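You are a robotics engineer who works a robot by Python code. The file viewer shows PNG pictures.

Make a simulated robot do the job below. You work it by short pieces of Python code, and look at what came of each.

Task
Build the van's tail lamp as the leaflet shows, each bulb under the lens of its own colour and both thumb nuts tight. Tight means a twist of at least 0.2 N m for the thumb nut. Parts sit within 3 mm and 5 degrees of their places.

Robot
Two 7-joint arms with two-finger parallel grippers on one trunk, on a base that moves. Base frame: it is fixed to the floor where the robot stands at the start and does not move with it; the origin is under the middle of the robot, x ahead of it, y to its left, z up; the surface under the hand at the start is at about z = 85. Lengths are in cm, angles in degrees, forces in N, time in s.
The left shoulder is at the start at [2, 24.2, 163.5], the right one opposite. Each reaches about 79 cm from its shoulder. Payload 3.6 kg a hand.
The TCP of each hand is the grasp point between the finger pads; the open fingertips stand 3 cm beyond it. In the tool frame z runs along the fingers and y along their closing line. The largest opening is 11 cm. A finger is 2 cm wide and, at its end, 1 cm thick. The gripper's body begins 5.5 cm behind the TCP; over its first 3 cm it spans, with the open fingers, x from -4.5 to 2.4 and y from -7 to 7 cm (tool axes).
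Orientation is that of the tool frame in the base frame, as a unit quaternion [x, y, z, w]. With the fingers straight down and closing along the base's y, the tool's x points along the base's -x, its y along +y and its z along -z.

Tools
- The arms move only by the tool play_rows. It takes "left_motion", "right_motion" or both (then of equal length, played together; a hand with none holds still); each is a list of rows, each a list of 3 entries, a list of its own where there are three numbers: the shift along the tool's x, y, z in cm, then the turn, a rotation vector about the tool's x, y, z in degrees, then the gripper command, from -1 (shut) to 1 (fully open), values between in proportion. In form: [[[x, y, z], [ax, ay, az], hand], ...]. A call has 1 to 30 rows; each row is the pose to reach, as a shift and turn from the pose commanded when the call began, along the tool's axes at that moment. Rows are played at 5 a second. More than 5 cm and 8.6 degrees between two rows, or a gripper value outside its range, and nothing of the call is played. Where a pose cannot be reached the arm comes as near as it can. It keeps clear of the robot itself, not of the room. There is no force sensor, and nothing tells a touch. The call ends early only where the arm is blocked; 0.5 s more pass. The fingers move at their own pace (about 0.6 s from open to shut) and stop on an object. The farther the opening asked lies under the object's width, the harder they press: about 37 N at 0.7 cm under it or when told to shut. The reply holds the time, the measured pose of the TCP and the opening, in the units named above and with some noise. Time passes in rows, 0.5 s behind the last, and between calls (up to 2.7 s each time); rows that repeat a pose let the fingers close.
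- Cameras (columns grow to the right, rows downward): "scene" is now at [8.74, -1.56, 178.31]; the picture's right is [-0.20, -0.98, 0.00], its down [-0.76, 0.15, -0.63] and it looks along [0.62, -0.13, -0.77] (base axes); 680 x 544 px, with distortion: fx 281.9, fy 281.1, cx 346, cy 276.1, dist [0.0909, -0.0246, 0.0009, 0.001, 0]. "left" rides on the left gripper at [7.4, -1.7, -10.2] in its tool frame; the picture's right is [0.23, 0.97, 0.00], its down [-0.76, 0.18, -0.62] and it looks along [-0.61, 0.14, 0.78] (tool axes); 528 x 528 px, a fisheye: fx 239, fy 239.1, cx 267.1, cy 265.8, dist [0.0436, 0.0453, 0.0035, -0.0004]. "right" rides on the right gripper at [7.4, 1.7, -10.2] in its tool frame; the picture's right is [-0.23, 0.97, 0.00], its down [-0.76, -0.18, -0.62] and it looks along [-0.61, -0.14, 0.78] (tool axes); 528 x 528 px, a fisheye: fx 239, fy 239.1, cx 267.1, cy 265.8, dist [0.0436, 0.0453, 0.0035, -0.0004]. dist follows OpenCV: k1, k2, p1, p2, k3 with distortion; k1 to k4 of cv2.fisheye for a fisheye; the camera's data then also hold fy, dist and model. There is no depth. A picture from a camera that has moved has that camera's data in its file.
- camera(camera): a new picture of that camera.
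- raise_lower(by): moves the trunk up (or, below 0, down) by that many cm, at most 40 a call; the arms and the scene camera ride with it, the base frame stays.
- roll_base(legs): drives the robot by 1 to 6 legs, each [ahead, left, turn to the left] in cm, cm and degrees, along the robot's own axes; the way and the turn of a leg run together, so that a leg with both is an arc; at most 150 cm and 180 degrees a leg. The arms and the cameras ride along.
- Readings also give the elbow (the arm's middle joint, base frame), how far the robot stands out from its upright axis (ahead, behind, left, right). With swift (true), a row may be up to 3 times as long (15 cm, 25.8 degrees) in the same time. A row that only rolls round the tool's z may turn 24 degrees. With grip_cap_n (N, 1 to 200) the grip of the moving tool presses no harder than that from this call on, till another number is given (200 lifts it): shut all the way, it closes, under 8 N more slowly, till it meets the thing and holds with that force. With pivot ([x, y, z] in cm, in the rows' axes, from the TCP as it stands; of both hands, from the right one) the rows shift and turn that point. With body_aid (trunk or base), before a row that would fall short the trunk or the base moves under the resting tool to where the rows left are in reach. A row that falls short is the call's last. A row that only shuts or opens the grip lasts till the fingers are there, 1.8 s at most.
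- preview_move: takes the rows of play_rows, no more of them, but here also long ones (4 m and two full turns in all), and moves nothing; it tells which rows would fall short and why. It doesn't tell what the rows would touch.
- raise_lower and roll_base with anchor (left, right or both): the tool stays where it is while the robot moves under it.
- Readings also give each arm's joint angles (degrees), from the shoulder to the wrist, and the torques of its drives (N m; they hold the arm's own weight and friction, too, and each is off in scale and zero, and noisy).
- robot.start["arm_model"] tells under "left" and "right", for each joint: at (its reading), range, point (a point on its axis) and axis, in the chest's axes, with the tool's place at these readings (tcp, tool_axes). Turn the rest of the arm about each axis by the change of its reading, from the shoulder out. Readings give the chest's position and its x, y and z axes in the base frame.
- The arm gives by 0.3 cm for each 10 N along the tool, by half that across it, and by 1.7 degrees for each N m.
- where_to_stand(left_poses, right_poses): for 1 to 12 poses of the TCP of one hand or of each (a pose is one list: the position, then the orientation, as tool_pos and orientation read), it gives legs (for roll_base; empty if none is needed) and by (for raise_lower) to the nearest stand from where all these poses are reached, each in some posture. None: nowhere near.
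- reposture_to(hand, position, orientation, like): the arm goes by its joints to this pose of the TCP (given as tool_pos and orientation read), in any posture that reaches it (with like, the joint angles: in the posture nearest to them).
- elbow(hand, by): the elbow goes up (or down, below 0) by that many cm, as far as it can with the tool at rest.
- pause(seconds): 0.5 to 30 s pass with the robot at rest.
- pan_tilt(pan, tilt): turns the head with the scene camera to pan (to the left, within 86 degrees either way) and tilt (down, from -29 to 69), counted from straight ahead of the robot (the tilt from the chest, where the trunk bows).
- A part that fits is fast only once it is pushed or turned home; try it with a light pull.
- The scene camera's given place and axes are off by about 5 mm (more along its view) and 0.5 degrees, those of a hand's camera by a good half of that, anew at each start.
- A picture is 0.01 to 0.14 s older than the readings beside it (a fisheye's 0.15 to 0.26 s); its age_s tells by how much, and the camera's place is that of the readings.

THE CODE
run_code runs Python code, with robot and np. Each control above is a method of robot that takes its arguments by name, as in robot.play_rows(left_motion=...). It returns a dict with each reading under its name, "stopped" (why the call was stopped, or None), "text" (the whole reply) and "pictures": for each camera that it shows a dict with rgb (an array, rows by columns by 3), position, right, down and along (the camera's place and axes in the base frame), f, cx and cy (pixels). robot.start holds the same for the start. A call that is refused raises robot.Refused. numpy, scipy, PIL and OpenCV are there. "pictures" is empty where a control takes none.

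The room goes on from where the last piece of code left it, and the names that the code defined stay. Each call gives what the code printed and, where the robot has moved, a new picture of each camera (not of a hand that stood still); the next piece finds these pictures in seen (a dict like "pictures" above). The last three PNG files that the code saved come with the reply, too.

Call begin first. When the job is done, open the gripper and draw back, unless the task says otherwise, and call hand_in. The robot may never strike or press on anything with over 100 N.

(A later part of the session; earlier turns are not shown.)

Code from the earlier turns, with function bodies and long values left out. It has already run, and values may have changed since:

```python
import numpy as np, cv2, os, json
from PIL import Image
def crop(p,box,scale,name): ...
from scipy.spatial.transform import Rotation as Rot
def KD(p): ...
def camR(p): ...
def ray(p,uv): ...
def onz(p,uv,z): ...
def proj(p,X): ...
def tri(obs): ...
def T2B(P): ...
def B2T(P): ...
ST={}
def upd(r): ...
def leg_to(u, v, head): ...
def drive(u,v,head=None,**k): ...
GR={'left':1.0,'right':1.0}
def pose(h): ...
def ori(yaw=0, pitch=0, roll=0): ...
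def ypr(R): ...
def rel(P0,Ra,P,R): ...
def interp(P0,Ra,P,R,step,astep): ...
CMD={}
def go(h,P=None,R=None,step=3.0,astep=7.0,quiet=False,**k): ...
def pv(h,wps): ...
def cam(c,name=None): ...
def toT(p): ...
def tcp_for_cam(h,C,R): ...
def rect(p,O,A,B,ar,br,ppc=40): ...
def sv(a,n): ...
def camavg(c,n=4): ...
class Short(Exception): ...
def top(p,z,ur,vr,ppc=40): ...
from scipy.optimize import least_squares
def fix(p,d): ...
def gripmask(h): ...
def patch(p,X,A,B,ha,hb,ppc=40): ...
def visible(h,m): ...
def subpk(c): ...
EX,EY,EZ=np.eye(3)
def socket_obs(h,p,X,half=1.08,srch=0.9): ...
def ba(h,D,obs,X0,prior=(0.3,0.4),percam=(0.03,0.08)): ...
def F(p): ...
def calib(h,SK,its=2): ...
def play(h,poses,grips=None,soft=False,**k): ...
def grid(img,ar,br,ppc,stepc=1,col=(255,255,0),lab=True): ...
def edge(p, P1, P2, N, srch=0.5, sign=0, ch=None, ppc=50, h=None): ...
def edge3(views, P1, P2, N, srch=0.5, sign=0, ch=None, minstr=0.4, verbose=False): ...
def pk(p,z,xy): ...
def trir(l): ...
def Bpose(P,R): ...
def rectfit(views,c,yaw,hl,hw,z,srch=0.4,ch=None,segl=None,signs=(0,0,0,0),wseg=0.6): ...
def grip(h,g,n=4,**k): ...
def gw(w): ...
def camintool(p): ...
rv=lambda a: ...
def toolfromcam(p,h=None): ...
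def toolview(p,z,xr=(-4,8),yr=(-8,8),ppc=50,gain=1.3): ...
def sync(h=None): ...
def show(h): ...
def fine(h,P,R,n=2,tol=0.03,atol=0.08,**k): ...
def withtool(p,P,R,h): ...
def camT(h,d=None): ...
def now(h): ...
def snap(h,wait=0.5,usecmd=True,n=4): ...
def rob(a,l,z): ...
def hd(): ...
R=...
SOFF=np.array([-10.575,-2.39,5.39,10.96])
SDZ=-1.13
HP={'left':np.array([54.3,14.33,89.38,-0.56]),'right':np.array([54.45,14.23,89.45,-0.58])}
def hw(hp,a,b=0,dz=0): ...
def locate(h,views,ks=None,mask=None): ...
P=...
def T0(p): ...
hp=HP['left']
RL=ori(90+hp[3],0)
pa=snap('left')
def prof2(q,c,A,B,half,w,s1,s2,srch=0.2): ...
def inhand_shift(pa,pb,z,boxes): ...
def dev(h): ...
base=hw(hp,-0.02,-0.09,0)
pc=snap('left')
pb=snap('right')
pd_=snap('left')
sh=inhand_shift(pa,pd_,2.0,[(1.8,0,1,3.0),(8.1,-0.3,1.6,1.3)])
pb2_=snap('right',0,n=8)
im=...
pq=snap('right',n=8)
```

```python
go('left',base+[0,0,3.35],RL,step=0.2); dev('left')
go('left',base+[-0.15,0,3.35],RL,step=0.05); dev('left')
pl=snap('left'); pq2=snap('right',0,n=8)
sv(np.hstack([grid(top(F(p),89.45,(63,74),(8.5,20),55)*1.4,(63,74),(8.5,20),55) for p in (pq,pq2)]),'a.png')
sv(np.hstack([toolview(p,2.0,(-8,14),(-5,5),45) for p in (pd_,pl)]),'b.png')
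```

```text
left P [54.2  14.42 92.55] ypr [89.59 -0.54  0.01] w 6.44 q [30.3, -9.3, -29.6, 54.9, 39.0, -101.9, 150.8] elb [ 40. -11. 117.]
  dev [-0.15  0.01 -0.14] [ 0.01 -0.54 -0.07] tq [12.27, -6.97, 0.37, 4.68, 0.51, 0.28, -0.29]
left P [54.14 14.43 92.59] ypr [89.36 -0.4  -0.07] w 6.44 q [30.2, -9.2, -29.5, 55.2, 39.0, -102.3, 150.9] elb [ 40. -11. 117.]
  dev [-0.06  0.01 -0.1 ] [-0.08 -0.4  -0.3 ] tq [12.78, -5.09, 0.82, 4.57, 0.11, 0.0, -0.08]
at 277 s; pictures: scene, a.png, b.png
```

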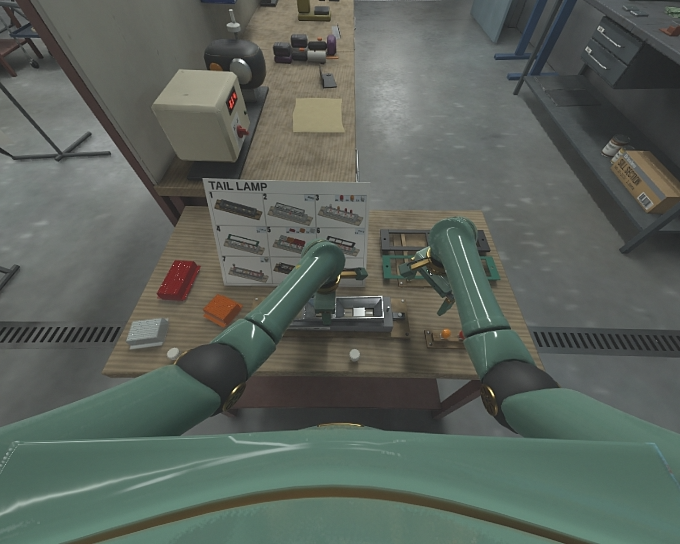

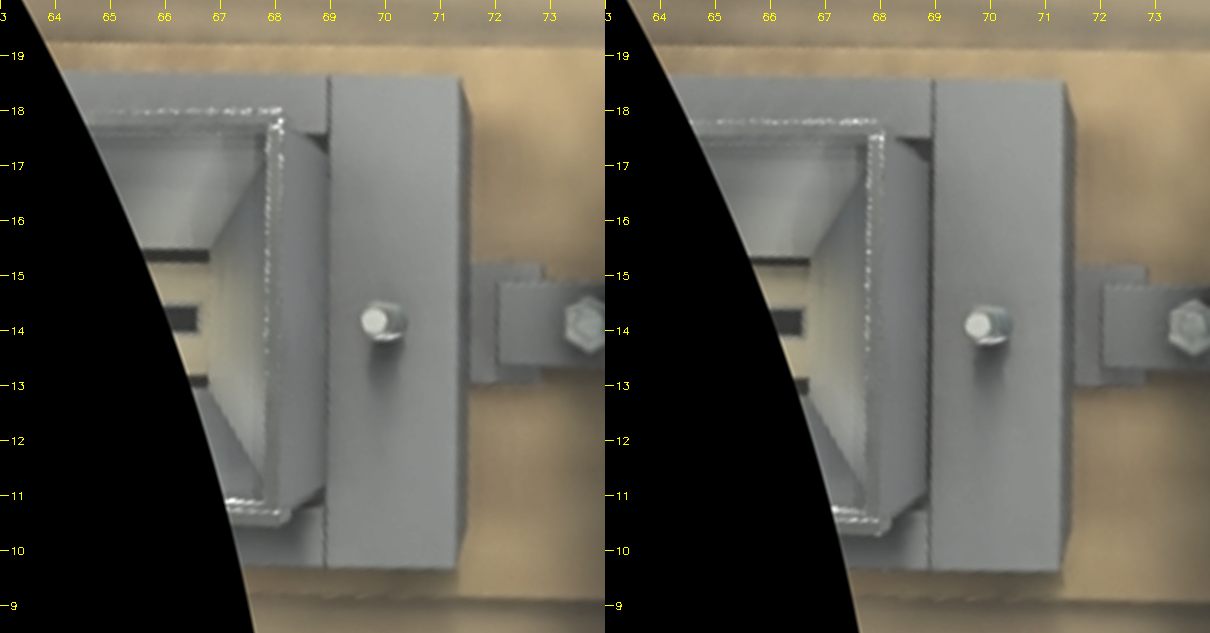

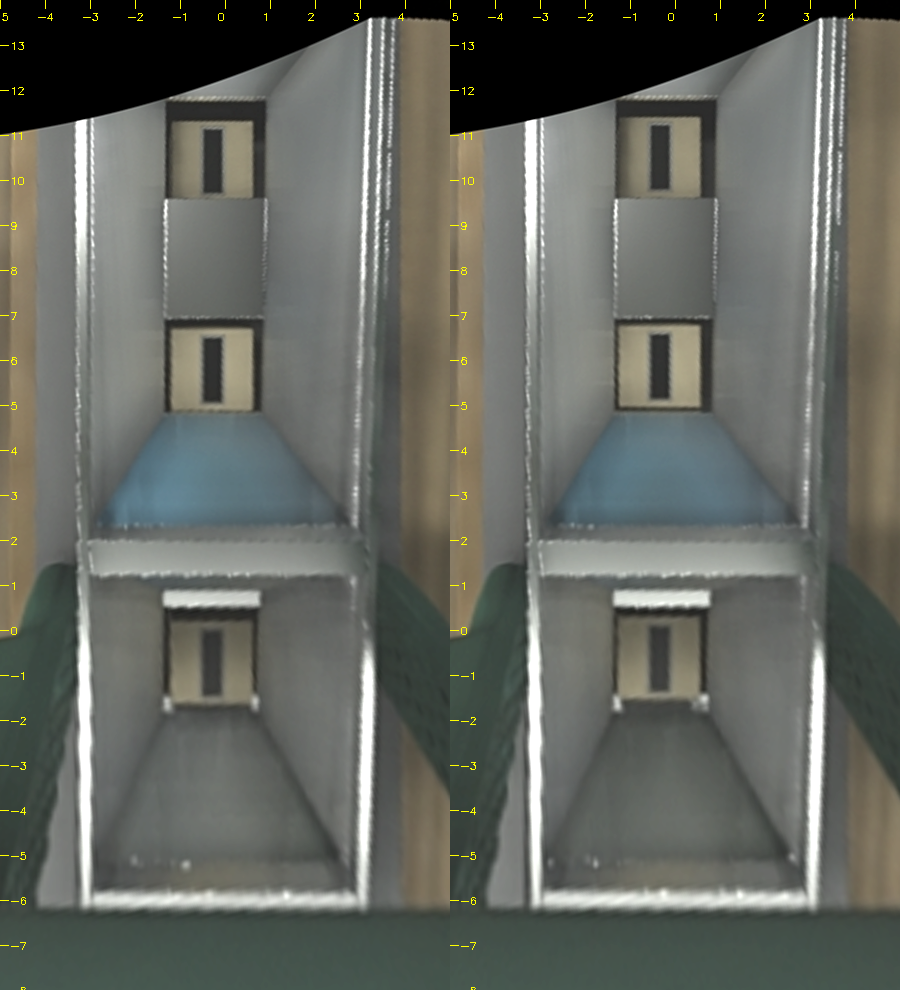

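```python
P,R=CMD['left']; piv=P+4.4*R[:,2]+[0.03,0,0]
R2=ori(90+hp[3]+0.1,3.0); go('left',piv-4.4*R2[:,2],R2,astep=0.5); dev('left')
pl2=snap('left'); pq3=snap('right',0,n=8)
sh=inhand_shift(pl,pl2,2.0,[(1.8,0,1,3.0),(8.1,-0.3,1.6,1.3)]); print(sh)
if max(abs(v) for a in sh for v in a[:2])<0.06:
    P,R=CMD['left']
    play('left',[(P,R)]*8,[gw(w) for w in (6.1,6.4,6.7,6.9,7.2,7.6,8,8)])
    go('left',P+[0,0,7],RL,step=2); grip('left',1,2)
pe=snap('left'); pq4=snap('right',0,n=8)
sv(np.hstack([grid(top(F(p),89.45,(63,74),(8.5,20),55)*1.4,(63,74),(8.5,20),55) for p in (pq3,pq4)]),'a.png')
sv(grid(top(F(pe),89.34,(42,76),(8,21),38)*1.3,(42,76),(8,21),38),'b.png')
```

```text
left P [54.36 14.42 92.56] ypr [89.84  2.83 -0.  ] w 6.44 q [31.5, -10.6, -30.7, 52.2, 36.6, -102.7, 152.9] elb [ 41. -10. 118.]
  dev [-0.1   0.01 -0.12] [-0.   -0.17  0.08] tq [12.75, -5.32, 0.84, 5.48, 0.01, -0.03, -0.06]
[[-0.01, -0.01, 0.92], [-0.01, 0.0, 0.86]]
left P [54.66 14.43 99.55] ypr [89.77 -0.08 -0.17] w 7.97 q [28.5, -11.7, -24.3, 69.4, 44.4, -123.2, 159.7] elb [ 41. -11. 117.]
grip left 1 w 10.98
at 283 s; pictures: scene, left, a.png, b.png
```

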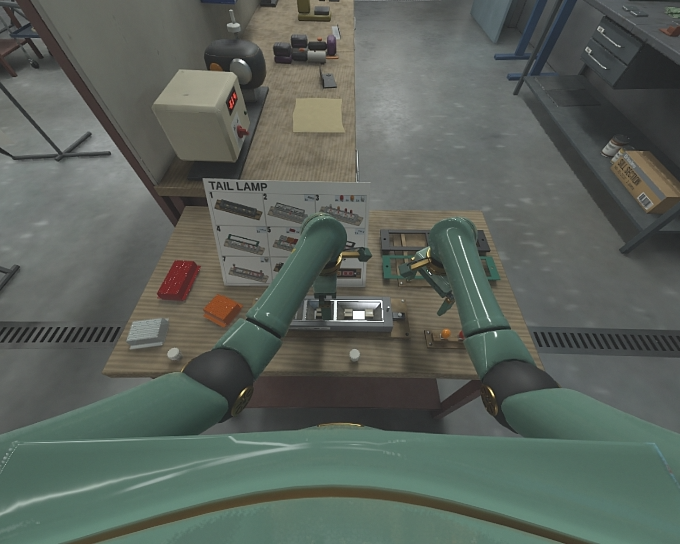

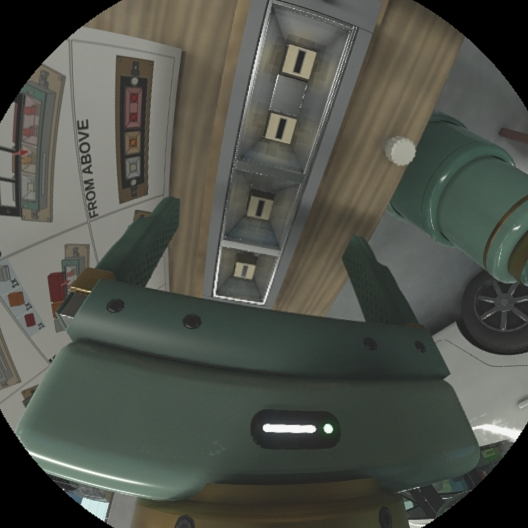

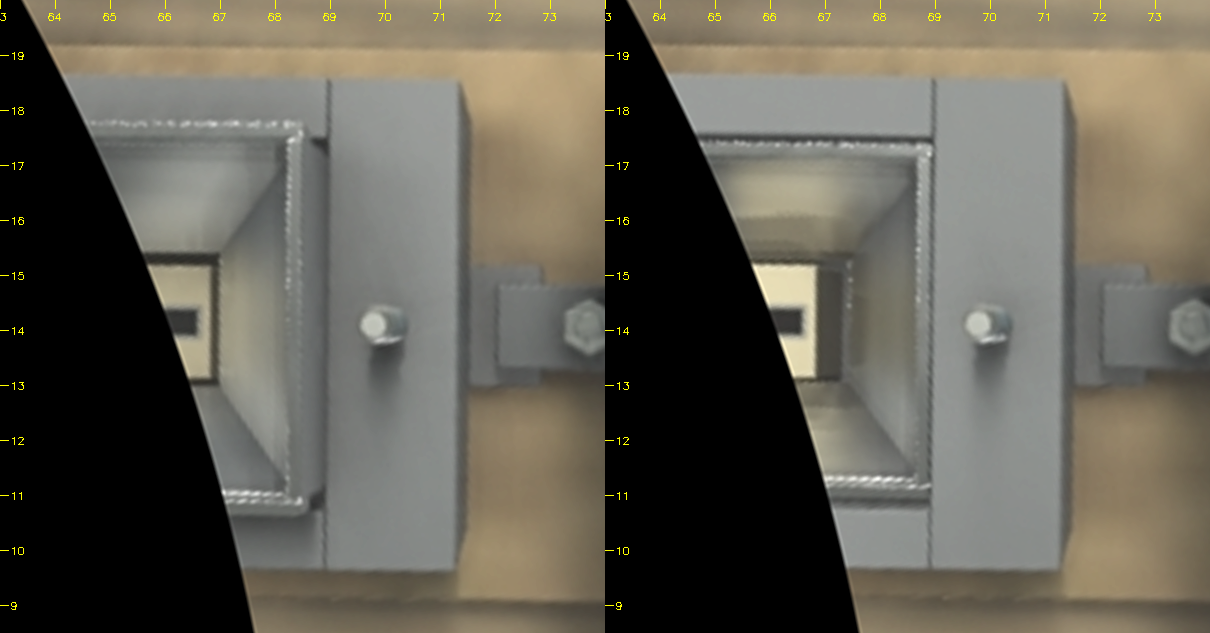

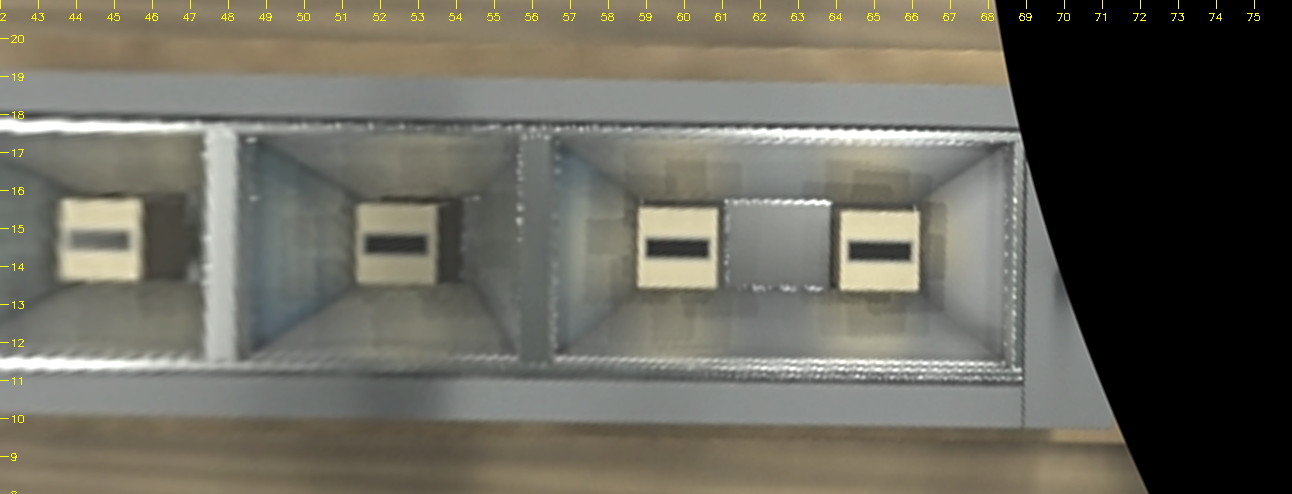

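```python
LOG={'left':[],'right':[]}
def show(h):
    P,R=now(h); LOG[h].append((CMD[h],(P,R))); print(h,'P',P,'ypr',ypr(R),'w',ST[h+'_gripper_width'],'q',ST[h+'_joint angles'],'elb',B2T(ST[h+'_elbow']).round(0))
def sync(h=None):
    for a in ([h] if h else ['left','right']): CMD[a]=now(a); LOG[a]=[]
def recenter(h,n=6):
    P,R=CMD[h]
    for i in range(n):
        go(h,P+[0,0,0.4*((i+1)%2)],R,quiet=True); LOG[h].append((CMD[h],now(h)))
    L=LOG[h][-12:]
    Ra=Rot.from_matrix([m[1]@c[1].T for c,m in L]).mean().as_matrix()
    t=np.mean([m[0]-Ra@c[0] for c,m in L],0); P,R=CMD[h]
    print('recenter',h,len(L),Ra@P+t-P,Rot.from_matrix(Ra).as_rotvec(degrees=True))
    CMD[h]=(Ra@P+t,Ra@R); LOG[h]=[]
go('left',[40,14,103],ori(45,0)); go('left',[22,14,102],ori(0,5))
go('right',[72,15,101],ori(0,0)); recenter('right')
rvw=[]
for P,R in (([60,18,98],ori(0,0)),([52,18,98],ori(0,0)),([56,13,99],ori(0,0)),([60,14.3,98],ori(80,0))):
    go('right',P,R); rvw.append(snap('right'))
locate('right',rvw)
sv(np.vstack([grid(top(F(p),89.45,(35,74),(8,21),33)*1.3,(35,74),(8,21),33) for p in rvw[:3]]),'a.png')
```

```text
left P [ 39.87  13.88 102.77] ypr [44.99 -0.22  0.4 ] w 10.98 q [24.4, 7.7, -19.5, 89.7, 69.6, -140.0, 119.6] elb [ 31. -13. 115.]
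left P [ 21.9   14.03 101.84] ypr [0.08 4.76 0.19] w 10.98 q [20.2, 32.3, -14.1, 88.4, 73.9, -117.2, 50.6] elb [ 18. -16. 118.]
right P [ 72.15  15.12 100.89] ypr [0.26 0.02 0.26] w 11.01 q [27.0, 1.4, -21.3, 80.5, 58.3, -131.3, 68.9] elb [ 82. -12. 116.]
recenter right 7 [ 0.06  0.16 -0.1 ] [ 0.08 -0.23 -0.01]
right P [59.86 17.95 97.95] ypr [-0.05 -0.29  0.08] w 11.01 q [40.4, -11.4, -32.5, 49.0, 46.6, -107.4, 66.0] elb [ 75.  -7. 120.]
right P [52.19 17.86 98.19] ypr [-0.08  0.24 -0.17] w 11.01 q [61.8, -23.4, -89.9, 13.9, 93.5, -79.0, 63.4] elb [ 67.  -4. 129.]
right P [56.02 12.85 99.06] ypr [-0.09  0.04 -0.07] w 11.01 q [59.9, 1.4, -90.0, 63.2, 88.7, -90.3, 91.9] elb [ 80.  -1. 126.]
right P [60.07 14.11 97.98] ypr [80.2   0.21 -0.07] w 11.01 q [59.7, 6.5, -90.0, 64.3, 88.6, -87.7, 6.9] elb [ 83.  -1. 126.]
right housing [54.42 14.48 89.32 -0.54] 12 rms 0.42 [-0.07  0.55  0.16  0.45  0.69  0.41  1.15  0.28 -0.37 -0.34  0.11 -0.35 -0.34 -0.15 -0.52 -0.26 -0.85 -0.04  0.16  0.01  0.25  0.1  -0.01 -0.09]
at 303 s; pictures: scene, right, left, a.png
```

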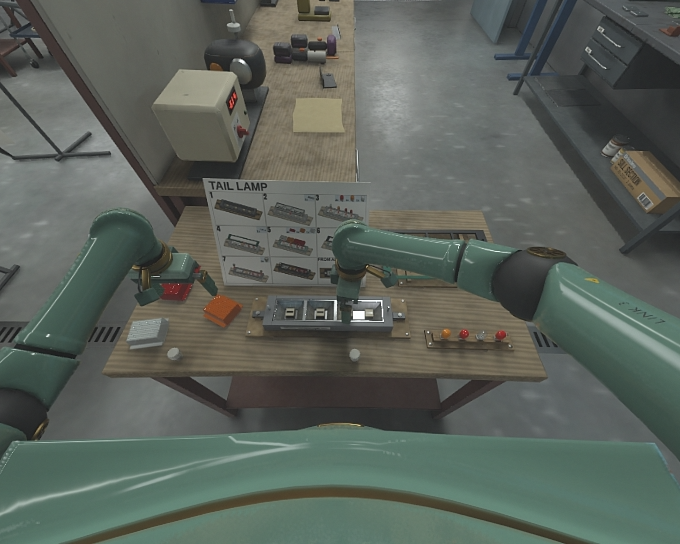

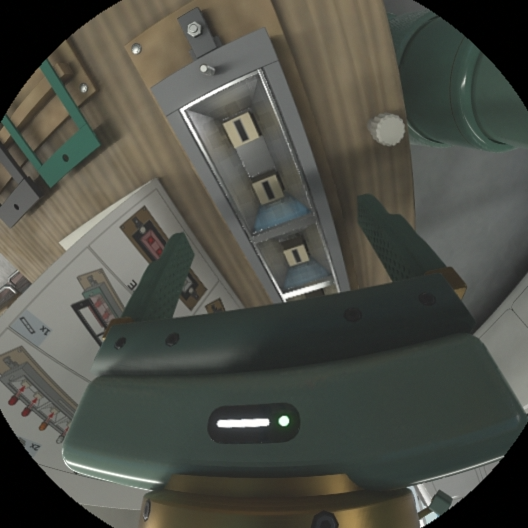

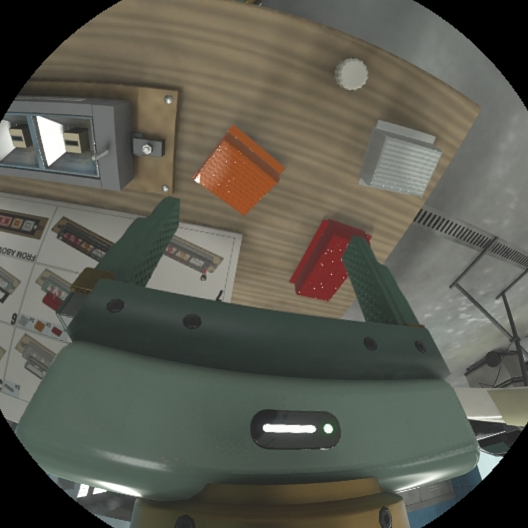

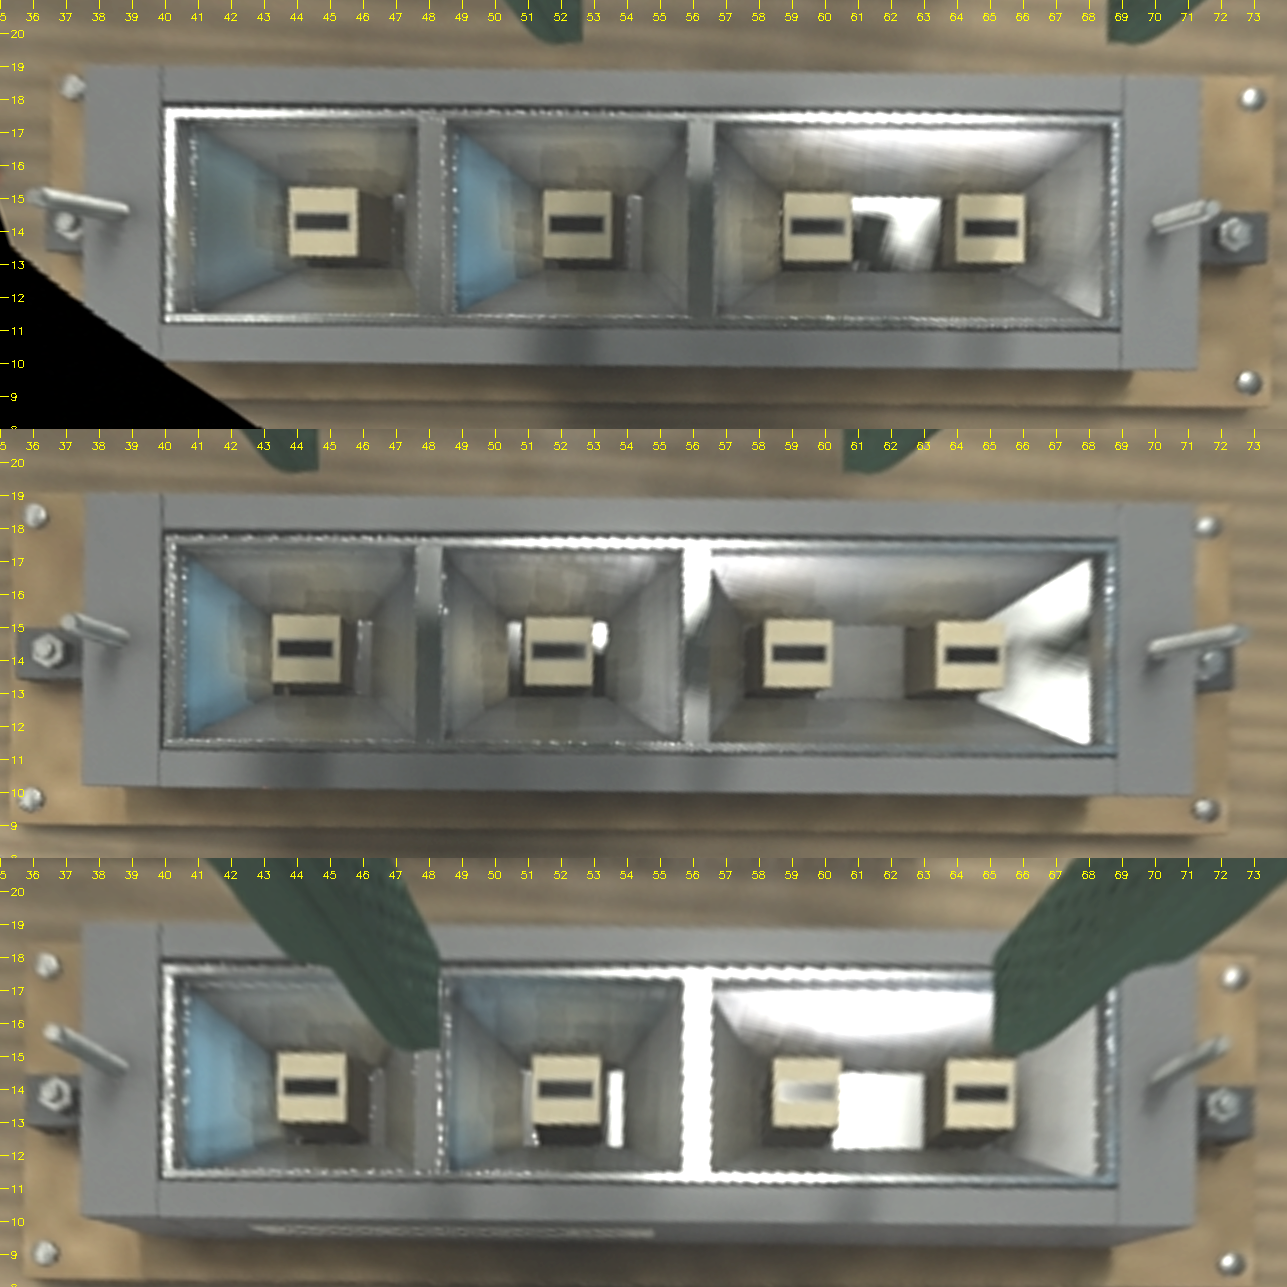

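```python
go('right',[72,12,103],ori(45,0))
go('left',[26,10,106],ori(0,20))
r=drive(47,-28.5,90); r=upd(robot.raise_lower(by=-3)); sync(); print(ST['chest position'],ST['stands out'])
go('right',[64,14,99],ori(90,0)); recenter('right')
rvw=[]
for P,R in (([60,14.4,98],ori(90,0)),([52,14.4,97],ori(90,0)),([44,14.4,97],ori(90,0)),([52,17,98],ori(0,0))):
    go('right',P,R); rvw.append(snap('right'))
locate('right',rvw)
bv=[]
for P,R in (([76,12,100],ori(0,0)),([88,14,97],ori(0,0)),([93,8,97],ori(0,10)),([89,8.3,98],ori(90,0)),([82,8.3,98],ori(90,0))):
    go('right',P,R); bv.append(snap('right'))
sv(np.vstack([grid(top(F(p),87.6,(80,102),(4.5,12),50)*1.2,(80,102),(4.5,12),50) for p in bv[1:]]),'a.png')
```

```text
right P [ 72.02  11.93 103.02] ypr [44.93  0.32 -0.38] w 11.01 q [62.8, 31.3, -88.9, 92.3, 92.9, -92.4, 46.0] elb [ 96.  -3. 130.]
left P [ 25.94   9.91 105.79] ypr [ 0.21 20.12  0.06] w 10.98 q [4.6, 34.3, -9.6, 115.1, 64.4, -109.7, 57.0] elb [ 17. -23. 117.]
base [ 47.22 -28.46] 90.1 None
[53.18, -76.97, 139.44] [48.0, 31.2, 55.2, 44.5]
right P [64.02 14.03 99.11] ypr [89.98  0.11 -0.08] w 11.01 q [60.4, 35.4, -86.5, 93.5, 91.2, -92.4, -2.0] elb [ 87.  -2. 126.]
recenter right 7 [-0.01  0.03  0.02] [-0.04  0.1  -0.04]
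right P [59.87 14.4  97.99] ypr [89.94 -0.01 -0.14] w 11.01 q [60.1, 28.2, -87.2, 88.4, 90.2, -92.7, 0.4] elb [ 83.  -0. 124.]
right P [51.97 14.34 97.11] ypr [90.    0.   -0.04] w 11.01 q [59.8, 15.1, -88.3, 78.9, 89.0, -93.4, 4.5] elb [ 76.   1. 124.]
right P [43.95 14.33 97.01] ypr [89.97  0.01 -0.02] w 11.01 q [59.9, 0.9, -88.4, 65.6, 88.7, -93.8, 5.6] elb [ 69.   1. 123.]
right P [51.89 16.95 98.05] ypr [-0.24  0.14 -0.07] w 11.01 q [61.2, 13.1, -86.5, 73.2, 90.5, -93.6, 90.4] elb [ 75.   2. 124.]
right housing [54.49 14.35 89.27 -0.62] 12 rms 0.5 [-0.12  0.34  0.08  1.07  0.04  0.86 -0.16 -0.43 -0.03  0.15 -0.26 -1.18  0.44 -0.06  0.45 -0.83 -0.88  0.4   0.49  0.12  0.12 -0.01  0.04 -0.24]
right P [ 75.84  12.05 100.05] ypr [-0.    0.19 -0.03] w 11.01 q [56.9, 54.0, -82.4, 100.7, 91.5, -87.7, 74.5] elb [ 95.  -8. 128.]
right P [87.87 13.92 97.04] ypr [ 0.02  0.15 -0.07] w 11.01 q [52.3, 59.6, -78.1, 83.5, 94.5, -77.7, 47.5] elb [ 97. -11. 128.]
right P [92.91  8.03 97.05] ypr [0.08 9.91 0.12] w 11.01 q [42.6, 75.7, -77.4, 97.5, 81.2, -56.7, 44.7] elb [101. -18. 132.]
right P [88.93  8.24 98.03] ypr [90.11 -0.02 -0.16] w 11.01 q [49.7, 69.6, -79.7, 97.0, 92.1, -74.9, -38.4] elb [100. -15. 131.]
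right P [81.86  8.41 97.94] ypr [89.72 -0.16 -0.15] w 11.01 q [50.6, 63.5, -80.8, 103.2, 88.1, -80.5, -23.6] elb [ 98. -12. 129.]
at 334 s; pictures: scene, right, left, a.png
```

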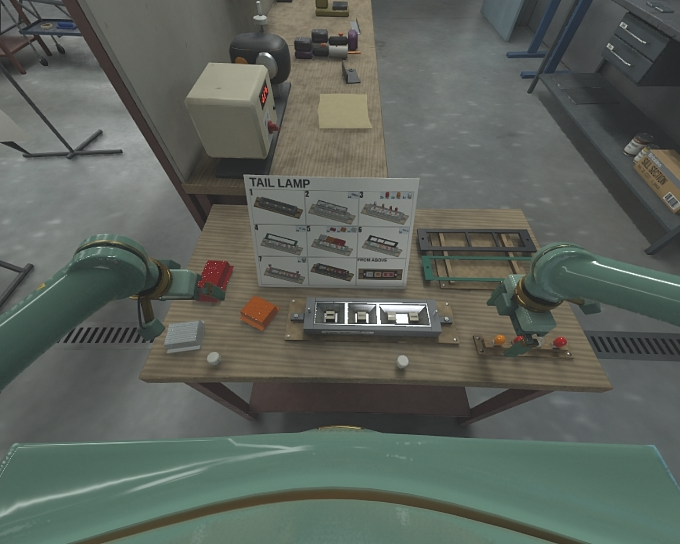

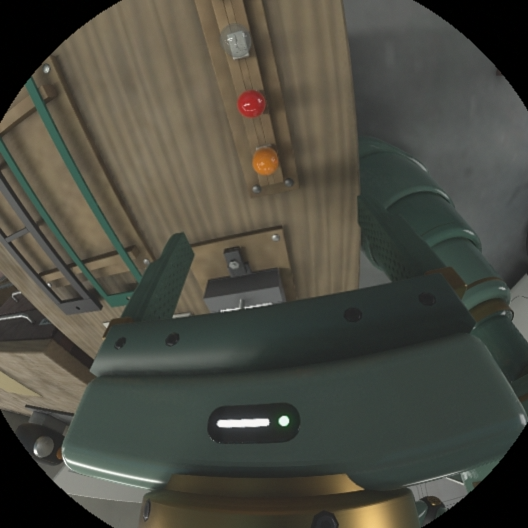

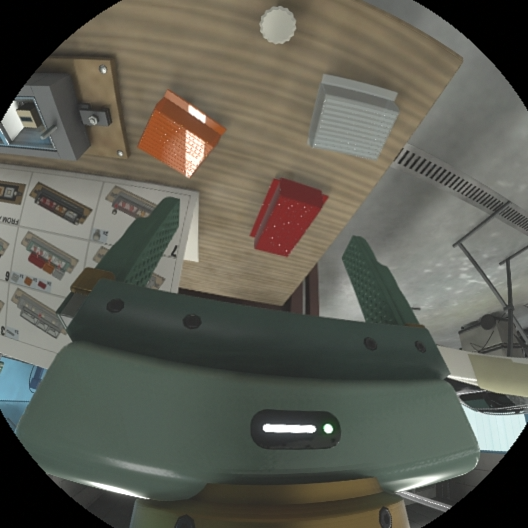

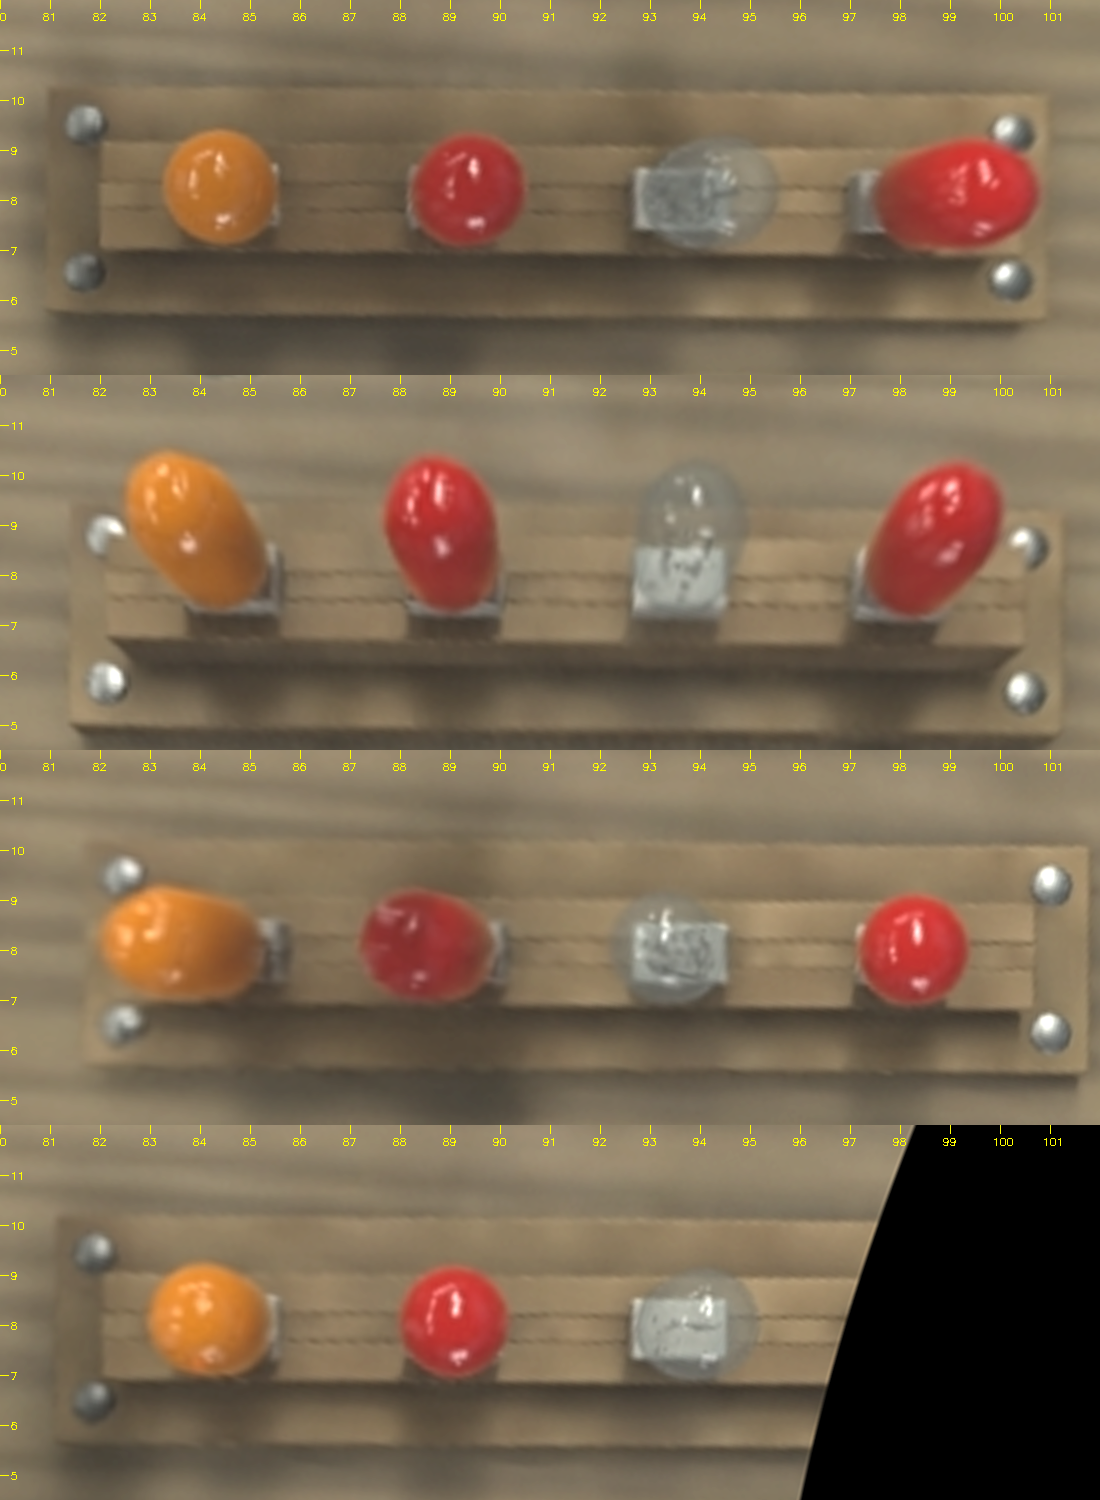

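```python
def colmask(rgb,kind):
    r,g,b=[rgb[...,i].astype(np.float32) for i in range(3)]
    if kind=='red': return (r-g)/(r+g+1), 0.30
    return (r-b)/(r+b+1), 0.42
def contour_pts(p,kind,X,rad=3):
    sc,th=colmask(p['rgb'],kind); S=4
    up=cv2.resize(sc,None,fx=S,fy=S,interpolation=cv2.INTER_CUBIC)
    m=(up>th).astype(np.uint8); uv=proj(p,X)
    cs,_=cv2.findContours(m,cv2.RETR_EXTERNAL,cv2.CHAIN_APPROX_NONE)
    best=None
    for c in cs:
        if len(c)>60 and cv2.pointPolygonTest(c,(float(uv[0]*S+1.5),float(uv[1]*S+1.5)),True)>-8: best=c
    if best is None: return None
    best=cv2.convexHull(best)
    return (best[:,0,:]-1.5)/S
def raysegdist(o,d,A,B):
    ts=np.linspace(0,1,25); Q=A[None]+ts[:,None]*(B-A)[None]-o
    return np.linalg.norm(np.cross(Q[None],d[:,None]),axis=2).min(1)
def capfit(views,kind,X,verbose=True):
    obs=[]
    for p in views:
        q=F(p); uv=proj(q,X)
        if not(20<uv[1]<270 and 20<uv[0]<508 and np.hypot(*(uv-267))<265): continue
        c=contour_pts(q,kind,X)
        if c is not None: obs.append((q['position'],ray(q,c)))
    def f(x):
        A=np.array([x[0]-x[5],x[1]-x[6],x[3]]);B=np.array([x[0]+x[5],x[1]+x[6],x[2]])
        return np.r_[np.concatenate([raysegdist(o,d,A,B)-x[4] for o,d in obs]),x[5:]*2]
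    r=least_squares(f,[X[0],X[1],X[2]+.5,X[2]-.5,1,0,0],loss='soft_l1',f_scale=0.04)
    if verbose: print(kind,len(obs),r.x,np.median(abs(r.fun)).round(3))
    return r.x
BX=[capfit(bv,k,np.array([u,8,89.2])) for k,u in(('amber',84.6),('red',89.1),('red',98.1))]
for p in bv[1:]:
    q=F(p); print(prof2(q,[93.6,7.98,87.6],EX,EY,0.9,0.4,1,-1,0.25),prof2(q,[93.6,7.98,87.6],EY,EX,0.6,0.6,1,-1,0.25))
```

```text
amber 5 [84.59  8.03 89.66 88.71  0.93  0.03  0.01] 0.029
red 5 [89.1   7.97 89.64 88.78  0.92  0.01  0.03] 0.032
red 4 [98.1   7.91 89.62 88.61  0.93 -0.02  0.01] 0.031
(np.float64(93.619), np.float64(1.854)) (np.float64(8.022), np.float64(1.247))
(np.float64(93.572), np.float64(1.793)) (np.float64(7.984), np.float64(1.124))
(np.float64(93.589), np.float64(1.827)) (np.float64(7.945), np.float64(1.213))
(np.float64(93.572), np.float64(1.87)) (np.float64(7.925), np.float64(1.192))
at 334 s; pictures: none, as the robot has not moved
```

```python
RY=-0.55; RB=ori(90+RY,0)
BP={'amber':[84.59,8.03],'red1':[89.1,7.98],'clear':[93.59,7.95],'red2':[98.1,7.90]}
def pickbulb(name):
    h='right'; u,v=BP[name]
    GR[h]=gw(3.4); go(h,[u,v,96],RB,quiet=True)
    go(h,[u,v,91.3],RB,step=1.2); p0_=snap(h)
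    grip(h,-1,7,grip_cap_n=15); dev(h); p1_=snap(h,0)
    go(h,[u,v,93.3],RB,step=0.4,quiet=True); dev(h); go(h,[u,v,97],RB,step=1.5); p2_=snap(h,n=8)
    return p0_,p1_,p2_
pp=pickbulb('amber')
def side(p,xr=(-2.5,2.5),zr=(-0.5,7),ppc=80,x0=0,gain=1.3):
    # the plane x=x0 of the tool, seen from the hand camera; z downward
    return grid(rect(F(T0(p)),[x0,0,0],-EY,-EZ,xr,(-zr[1],-zr[0]),ppc)*gain,xr,(-zr[1],-zr[0]),ppc)
sv(np.hstack([side(p) for p in pp]),'a.png')
```

```text
right P [84.64  8.13 91.21] ypr [89.4  -0.07  0.13] w 3.42 q [43.9, 59.8, -81.1, 90.9, 82.4, -68.8, -33.6] elb [ 97. -13. 126.]
grip right -1 w 1.87
  dev [ 0.04  0.04 -0.07] [ 0.11 -0.07 -0.04] tq [10.87, 6.02, 6.81, 2.5, 0.14, 0.03, -0.03]
  dev [-0.04  0.14 -0.02] [ 0.14 -0.   -0.06] tq [11.01, 6.31, 6.92, 2.31, 0.21, -0.04, -0.04]
right P [84.5   8.08 97.12] ypr [89.34  0.02  0.13] w 1.87 q [48.2, 65.7, -79.5, 100.7, 87.7, -76.8, -28.9] elb [ 99. -13. 129.]
at 342 s; pictures: scene, right, a.png
```

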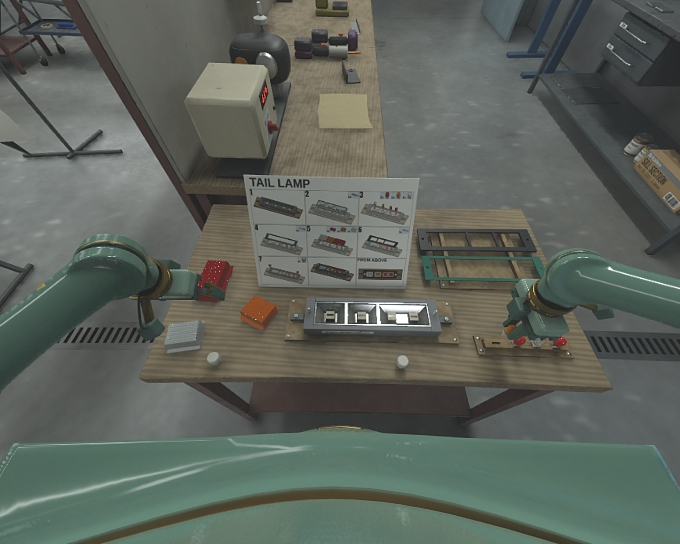

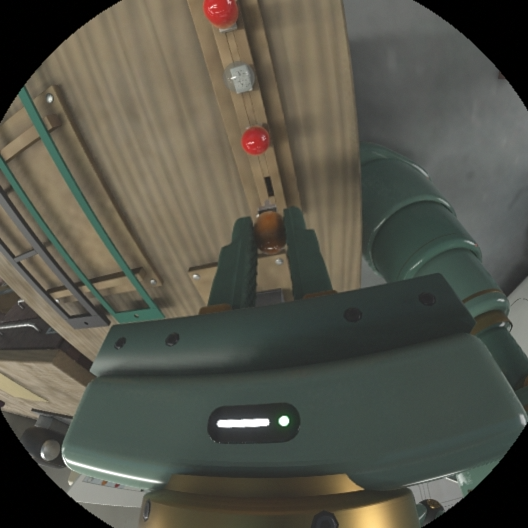

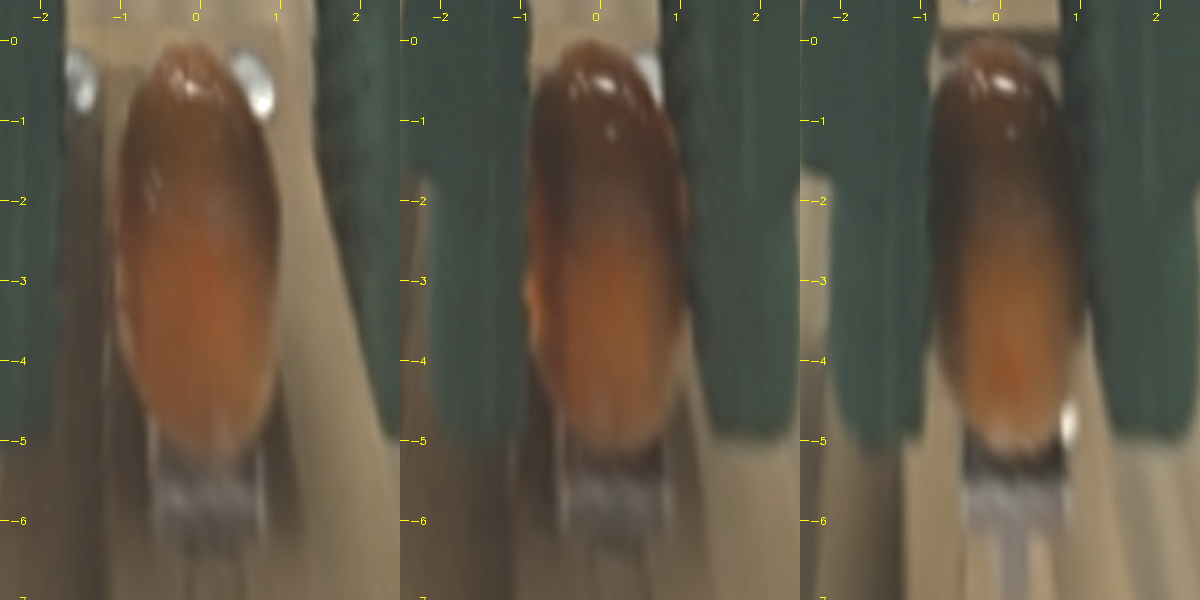

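```python
hp=HP['right']; RH=ori(90+hp[3],0)
go('right',[76,12,100],RH,quiet=True); go('right',hw(hp,SOFF[1],0,7.5),RH)
pv('left',[([34,0,102],ori(-15,35)),([42,1,97],ori(-20,50))])
go('left',[34,0,102],ori(-15,35)); go('left',[42,1,97],ori(-20,50)); recenter('left')
pl=snap('left',n=8); pr=snap('right',0,n=8)
sv(grid(rect(F(pl),[0,14.37,0],EX,EZ,(46,58),(86,99),70)*1.4,(46,58),(86,99),70),'a.png')
```

```text
right P [52.08 14.27 96.74] ypr [89.31 -0.03  0.16] w 1.87 q [58.5, 15.3, -86.7, 79.3, 87.8, -94.5, 5.3] elb [ 77.   1. 122.]
every row is in reach
left P [ 33.99   0.08 102.  ] ypr [-14.63  34.77   0.31] w 10.98 q [-4.0, 33.6, -46.9, 136.7, 24.5, -96.6, 71.5] elb [  7. -26. 112.]
left P [42.03  1.09 97.  ] ypr [-19.88  49.92   0.05] w 10.98 q [-1.9, 26.4, -60.6, 118.7, -9.2, -70.0, 72.8] elb [ 11. -26. 110.]
recenter left 8 [-0.04  0.06  0.02] [-0.09 -0.05  0.05]
at 353 s; pictures: scene, right, left, a.png
```

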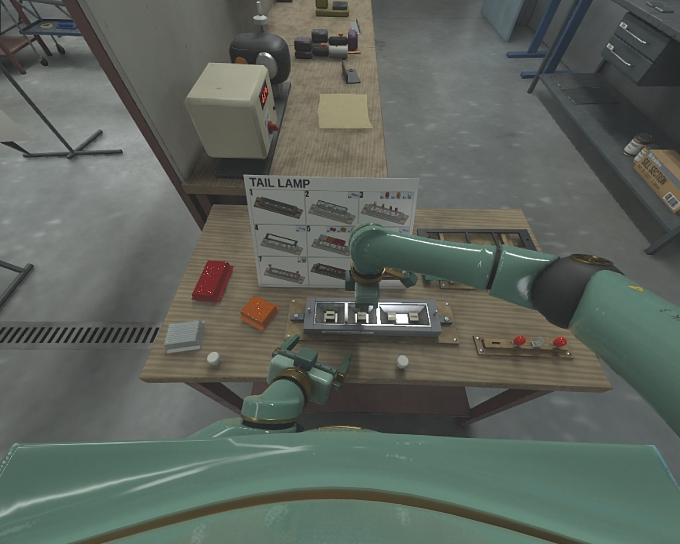

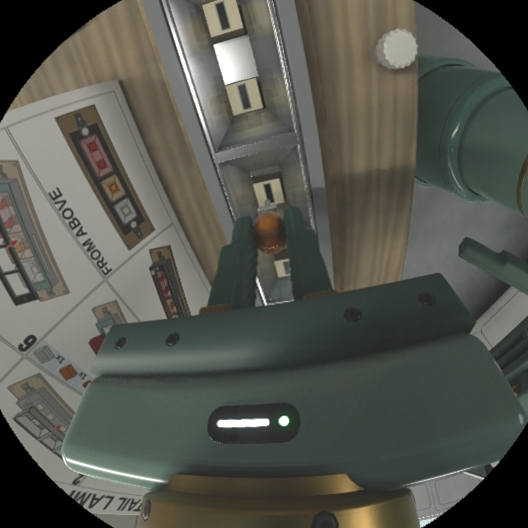

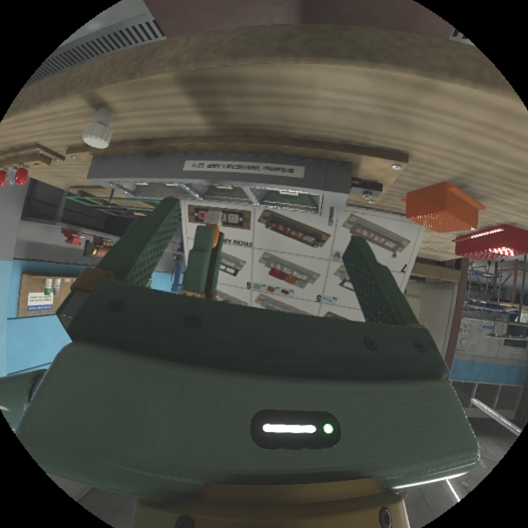

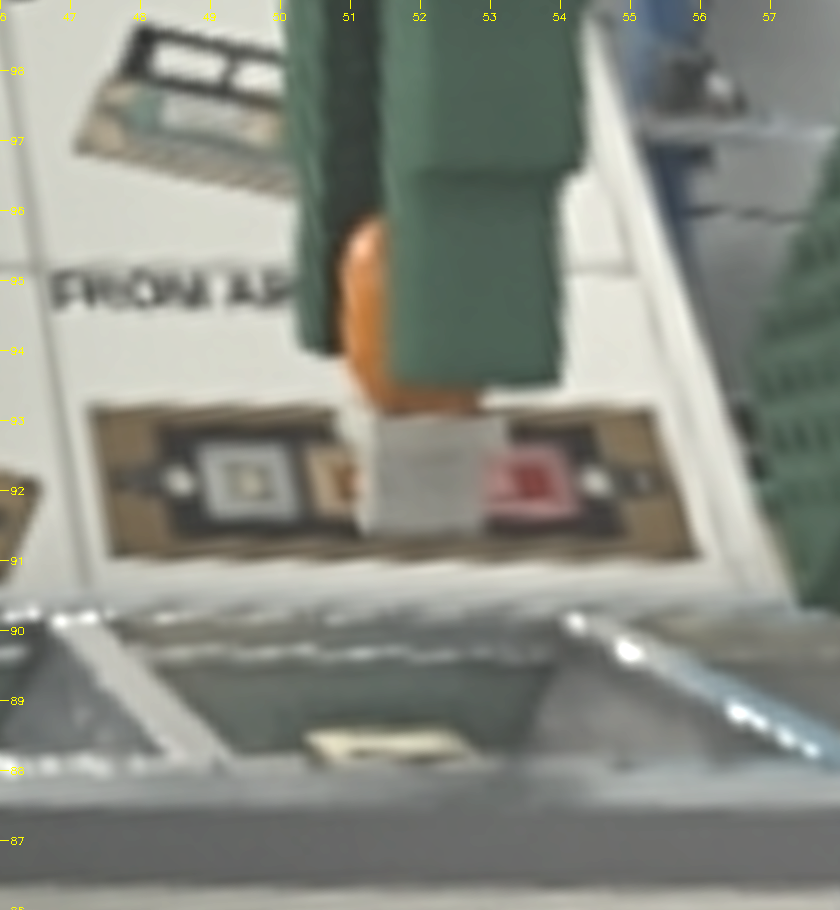

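```python
def zoom(p,z,xr=(-1,3.5),yr=(-2,2),ppc=110,gain=1.3): return toolview(p,z,xr,yr,ppc,gain)
def hover(k,dz,off=(0,0),step=1.0):
    hp=HP['right']; go('right',hw(hp,SOFF[k]+off[0],off[1],SDZ+dz),ori(90+hp[3],0),step=step); return snap('right',n=8)
ph1=hover(1,7.0); ph2=hover(1,5.65,step=0.5)
sv(np.hstack([zoom(pr,8.63),zoom(ph1,7.0),zoom(ph2,5.65)]),'a.png')
for p,z in((pr,8.63),(ph1,7.0)):
    q=F(T0(p)); print('socket y',prof2(q,[0.75,0,z],EY,EX,1.1,0.2,1,-1,0.25),'slot y',prof2(q,[0.5,0,z],EY,EX,0.25,0.2,-1,1,0.2),'end x',edge(q,[1.1,-0.9,z],[1.1,0.9,z],EX,0.25,-1))
q=F(T0(pp[2])); print('wedge',prof2(q,[0.8,0,4.9],EY,EZ,0.22,0.25,1,-1,0.2),'collar',prof2(q,[0.9,0,3.9],EY,EZ,0.6,0.15,1,-1,0.2))
```

```text
right P [52.03 14.48 95.2 ] ypr [89.37 -0.11  0.22] w 1.87 q [56.9, 14.3, -86.8, 76.2, 85.7, -92.2, 2.8] elb [ 76.   0. 122.]
right P [52.04 14.35 93.73] ypr [89.37 -0.03  0.15] w 1.87 q [55.6, 13.4, -86.9, 73.7, 84.1, -90.2, 1.0] elb [ 76.  -0. 122.]
socket y (np.float64(-0.017), np.float64(2.222)) slot y (np.float64(-0.009), np.float64(0.519)) end x (np.float64(-0.053124589920043944), np.float32(12.73917))
socket y (np.float64(0.054), np.float64(2.228)) slot y (np.float64(0.065), np.float64(0.522)) end x (np.float64(-0.1354259079694748), np.float32(10.32019))
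wedge (np.float64(-0.051), np.float64(0.649)) collar (np.float64(-0.011), np.float64(1.257))
at 355 s; pictures: scene, right, a.png
```

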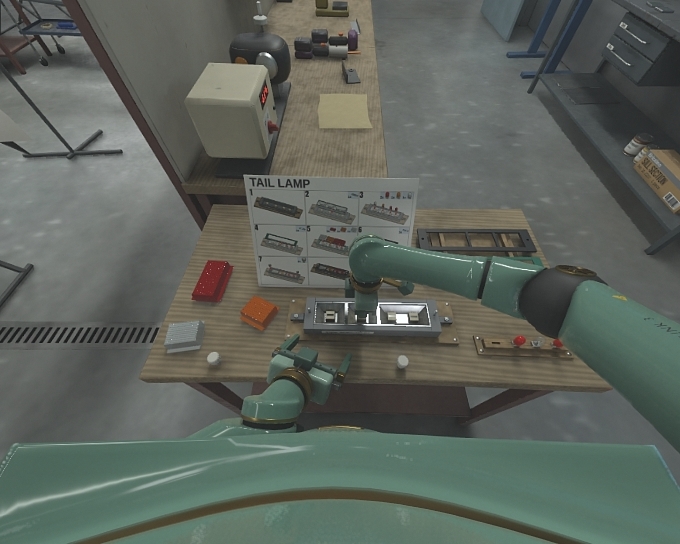

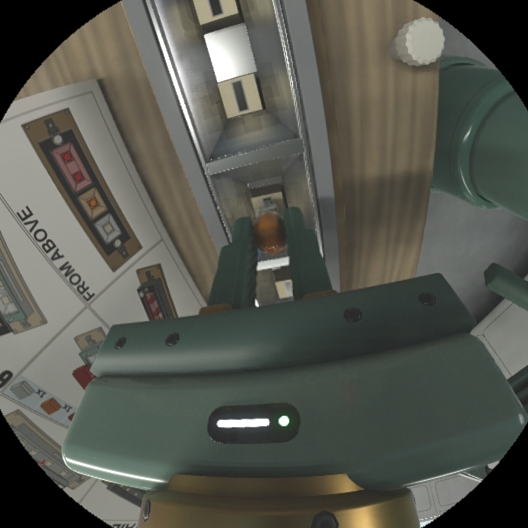

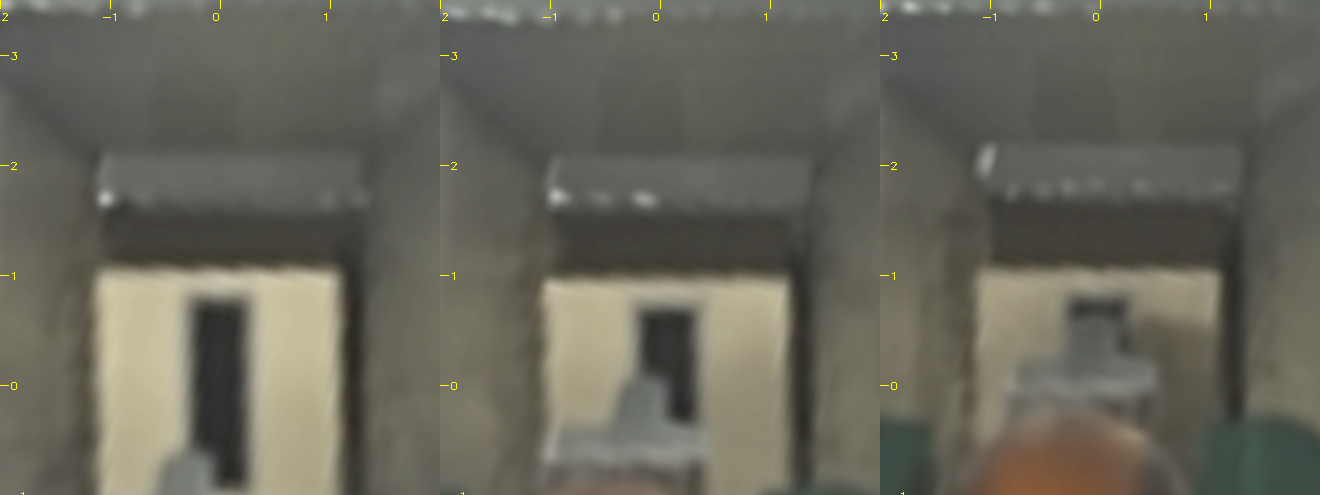

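```python
pi1=hover(1,4.9,(-0.03,0),0.2); dev('right')
pi2=hover(1,4.4,(-0.03,0),0.15); dev('right')
pi3=hover(1,4.1,(-0.03,0),0.1); dev('right')
sv(np.hstack([side(p) for p in (ph2,pi1,pi2,pi3)]),'a.png')
sv(np.hstack([zoom(p,z) for p,z in((pi1,4.9),(pi2,4.4),(pi3,4.1))]),'b.png')
```

```text
right P [52.03 14.34 93.03] ypr [89.39  0.01 -0.02] w 1.87 q [55.0, 12.8, -86.9, 72.0, 83.3, -89.0, -0.3] elb [ 75.  -0. 121.]
  dev [-0.04 -0.04 -0.01] [-0.02  0.01 -0.  ] tq [16.34, -1.8, 7.19, 3.36, -0.07, 0.01, -0.05]
right P [52.06 14.36 92.53] ypr [89.36 -0.08  0.03] w 1.87 q [54.6, 12.5, -87.0, 71.1, 82.8, -88.4, -0.9] elb [ 75.  -0. 121.]
  dev [-0.01 -0.02 -0.02] [ 0.03 -0.08 -0.01] tq [16.1, -1.77, 6.87, 3.27, -0.07, 0.04, -0.03]
right P [51.89 14.33 92.42] ypr [89.39 -0.   -0.02] w 1.87 q [54.4, 12.2, -87.0, 70.6, 82.5, -88.1, -1.2] elb [ 75.  -0. 121.]
  dev [-0.18 -0.06  0.18] [-0.02 -0.01  0.02] tq [14.65, -1.7, 5.91, 2.96, -0.15, 0.2, -0.03]
at 360 s; pictures: scene, right, a.png, b.png
```

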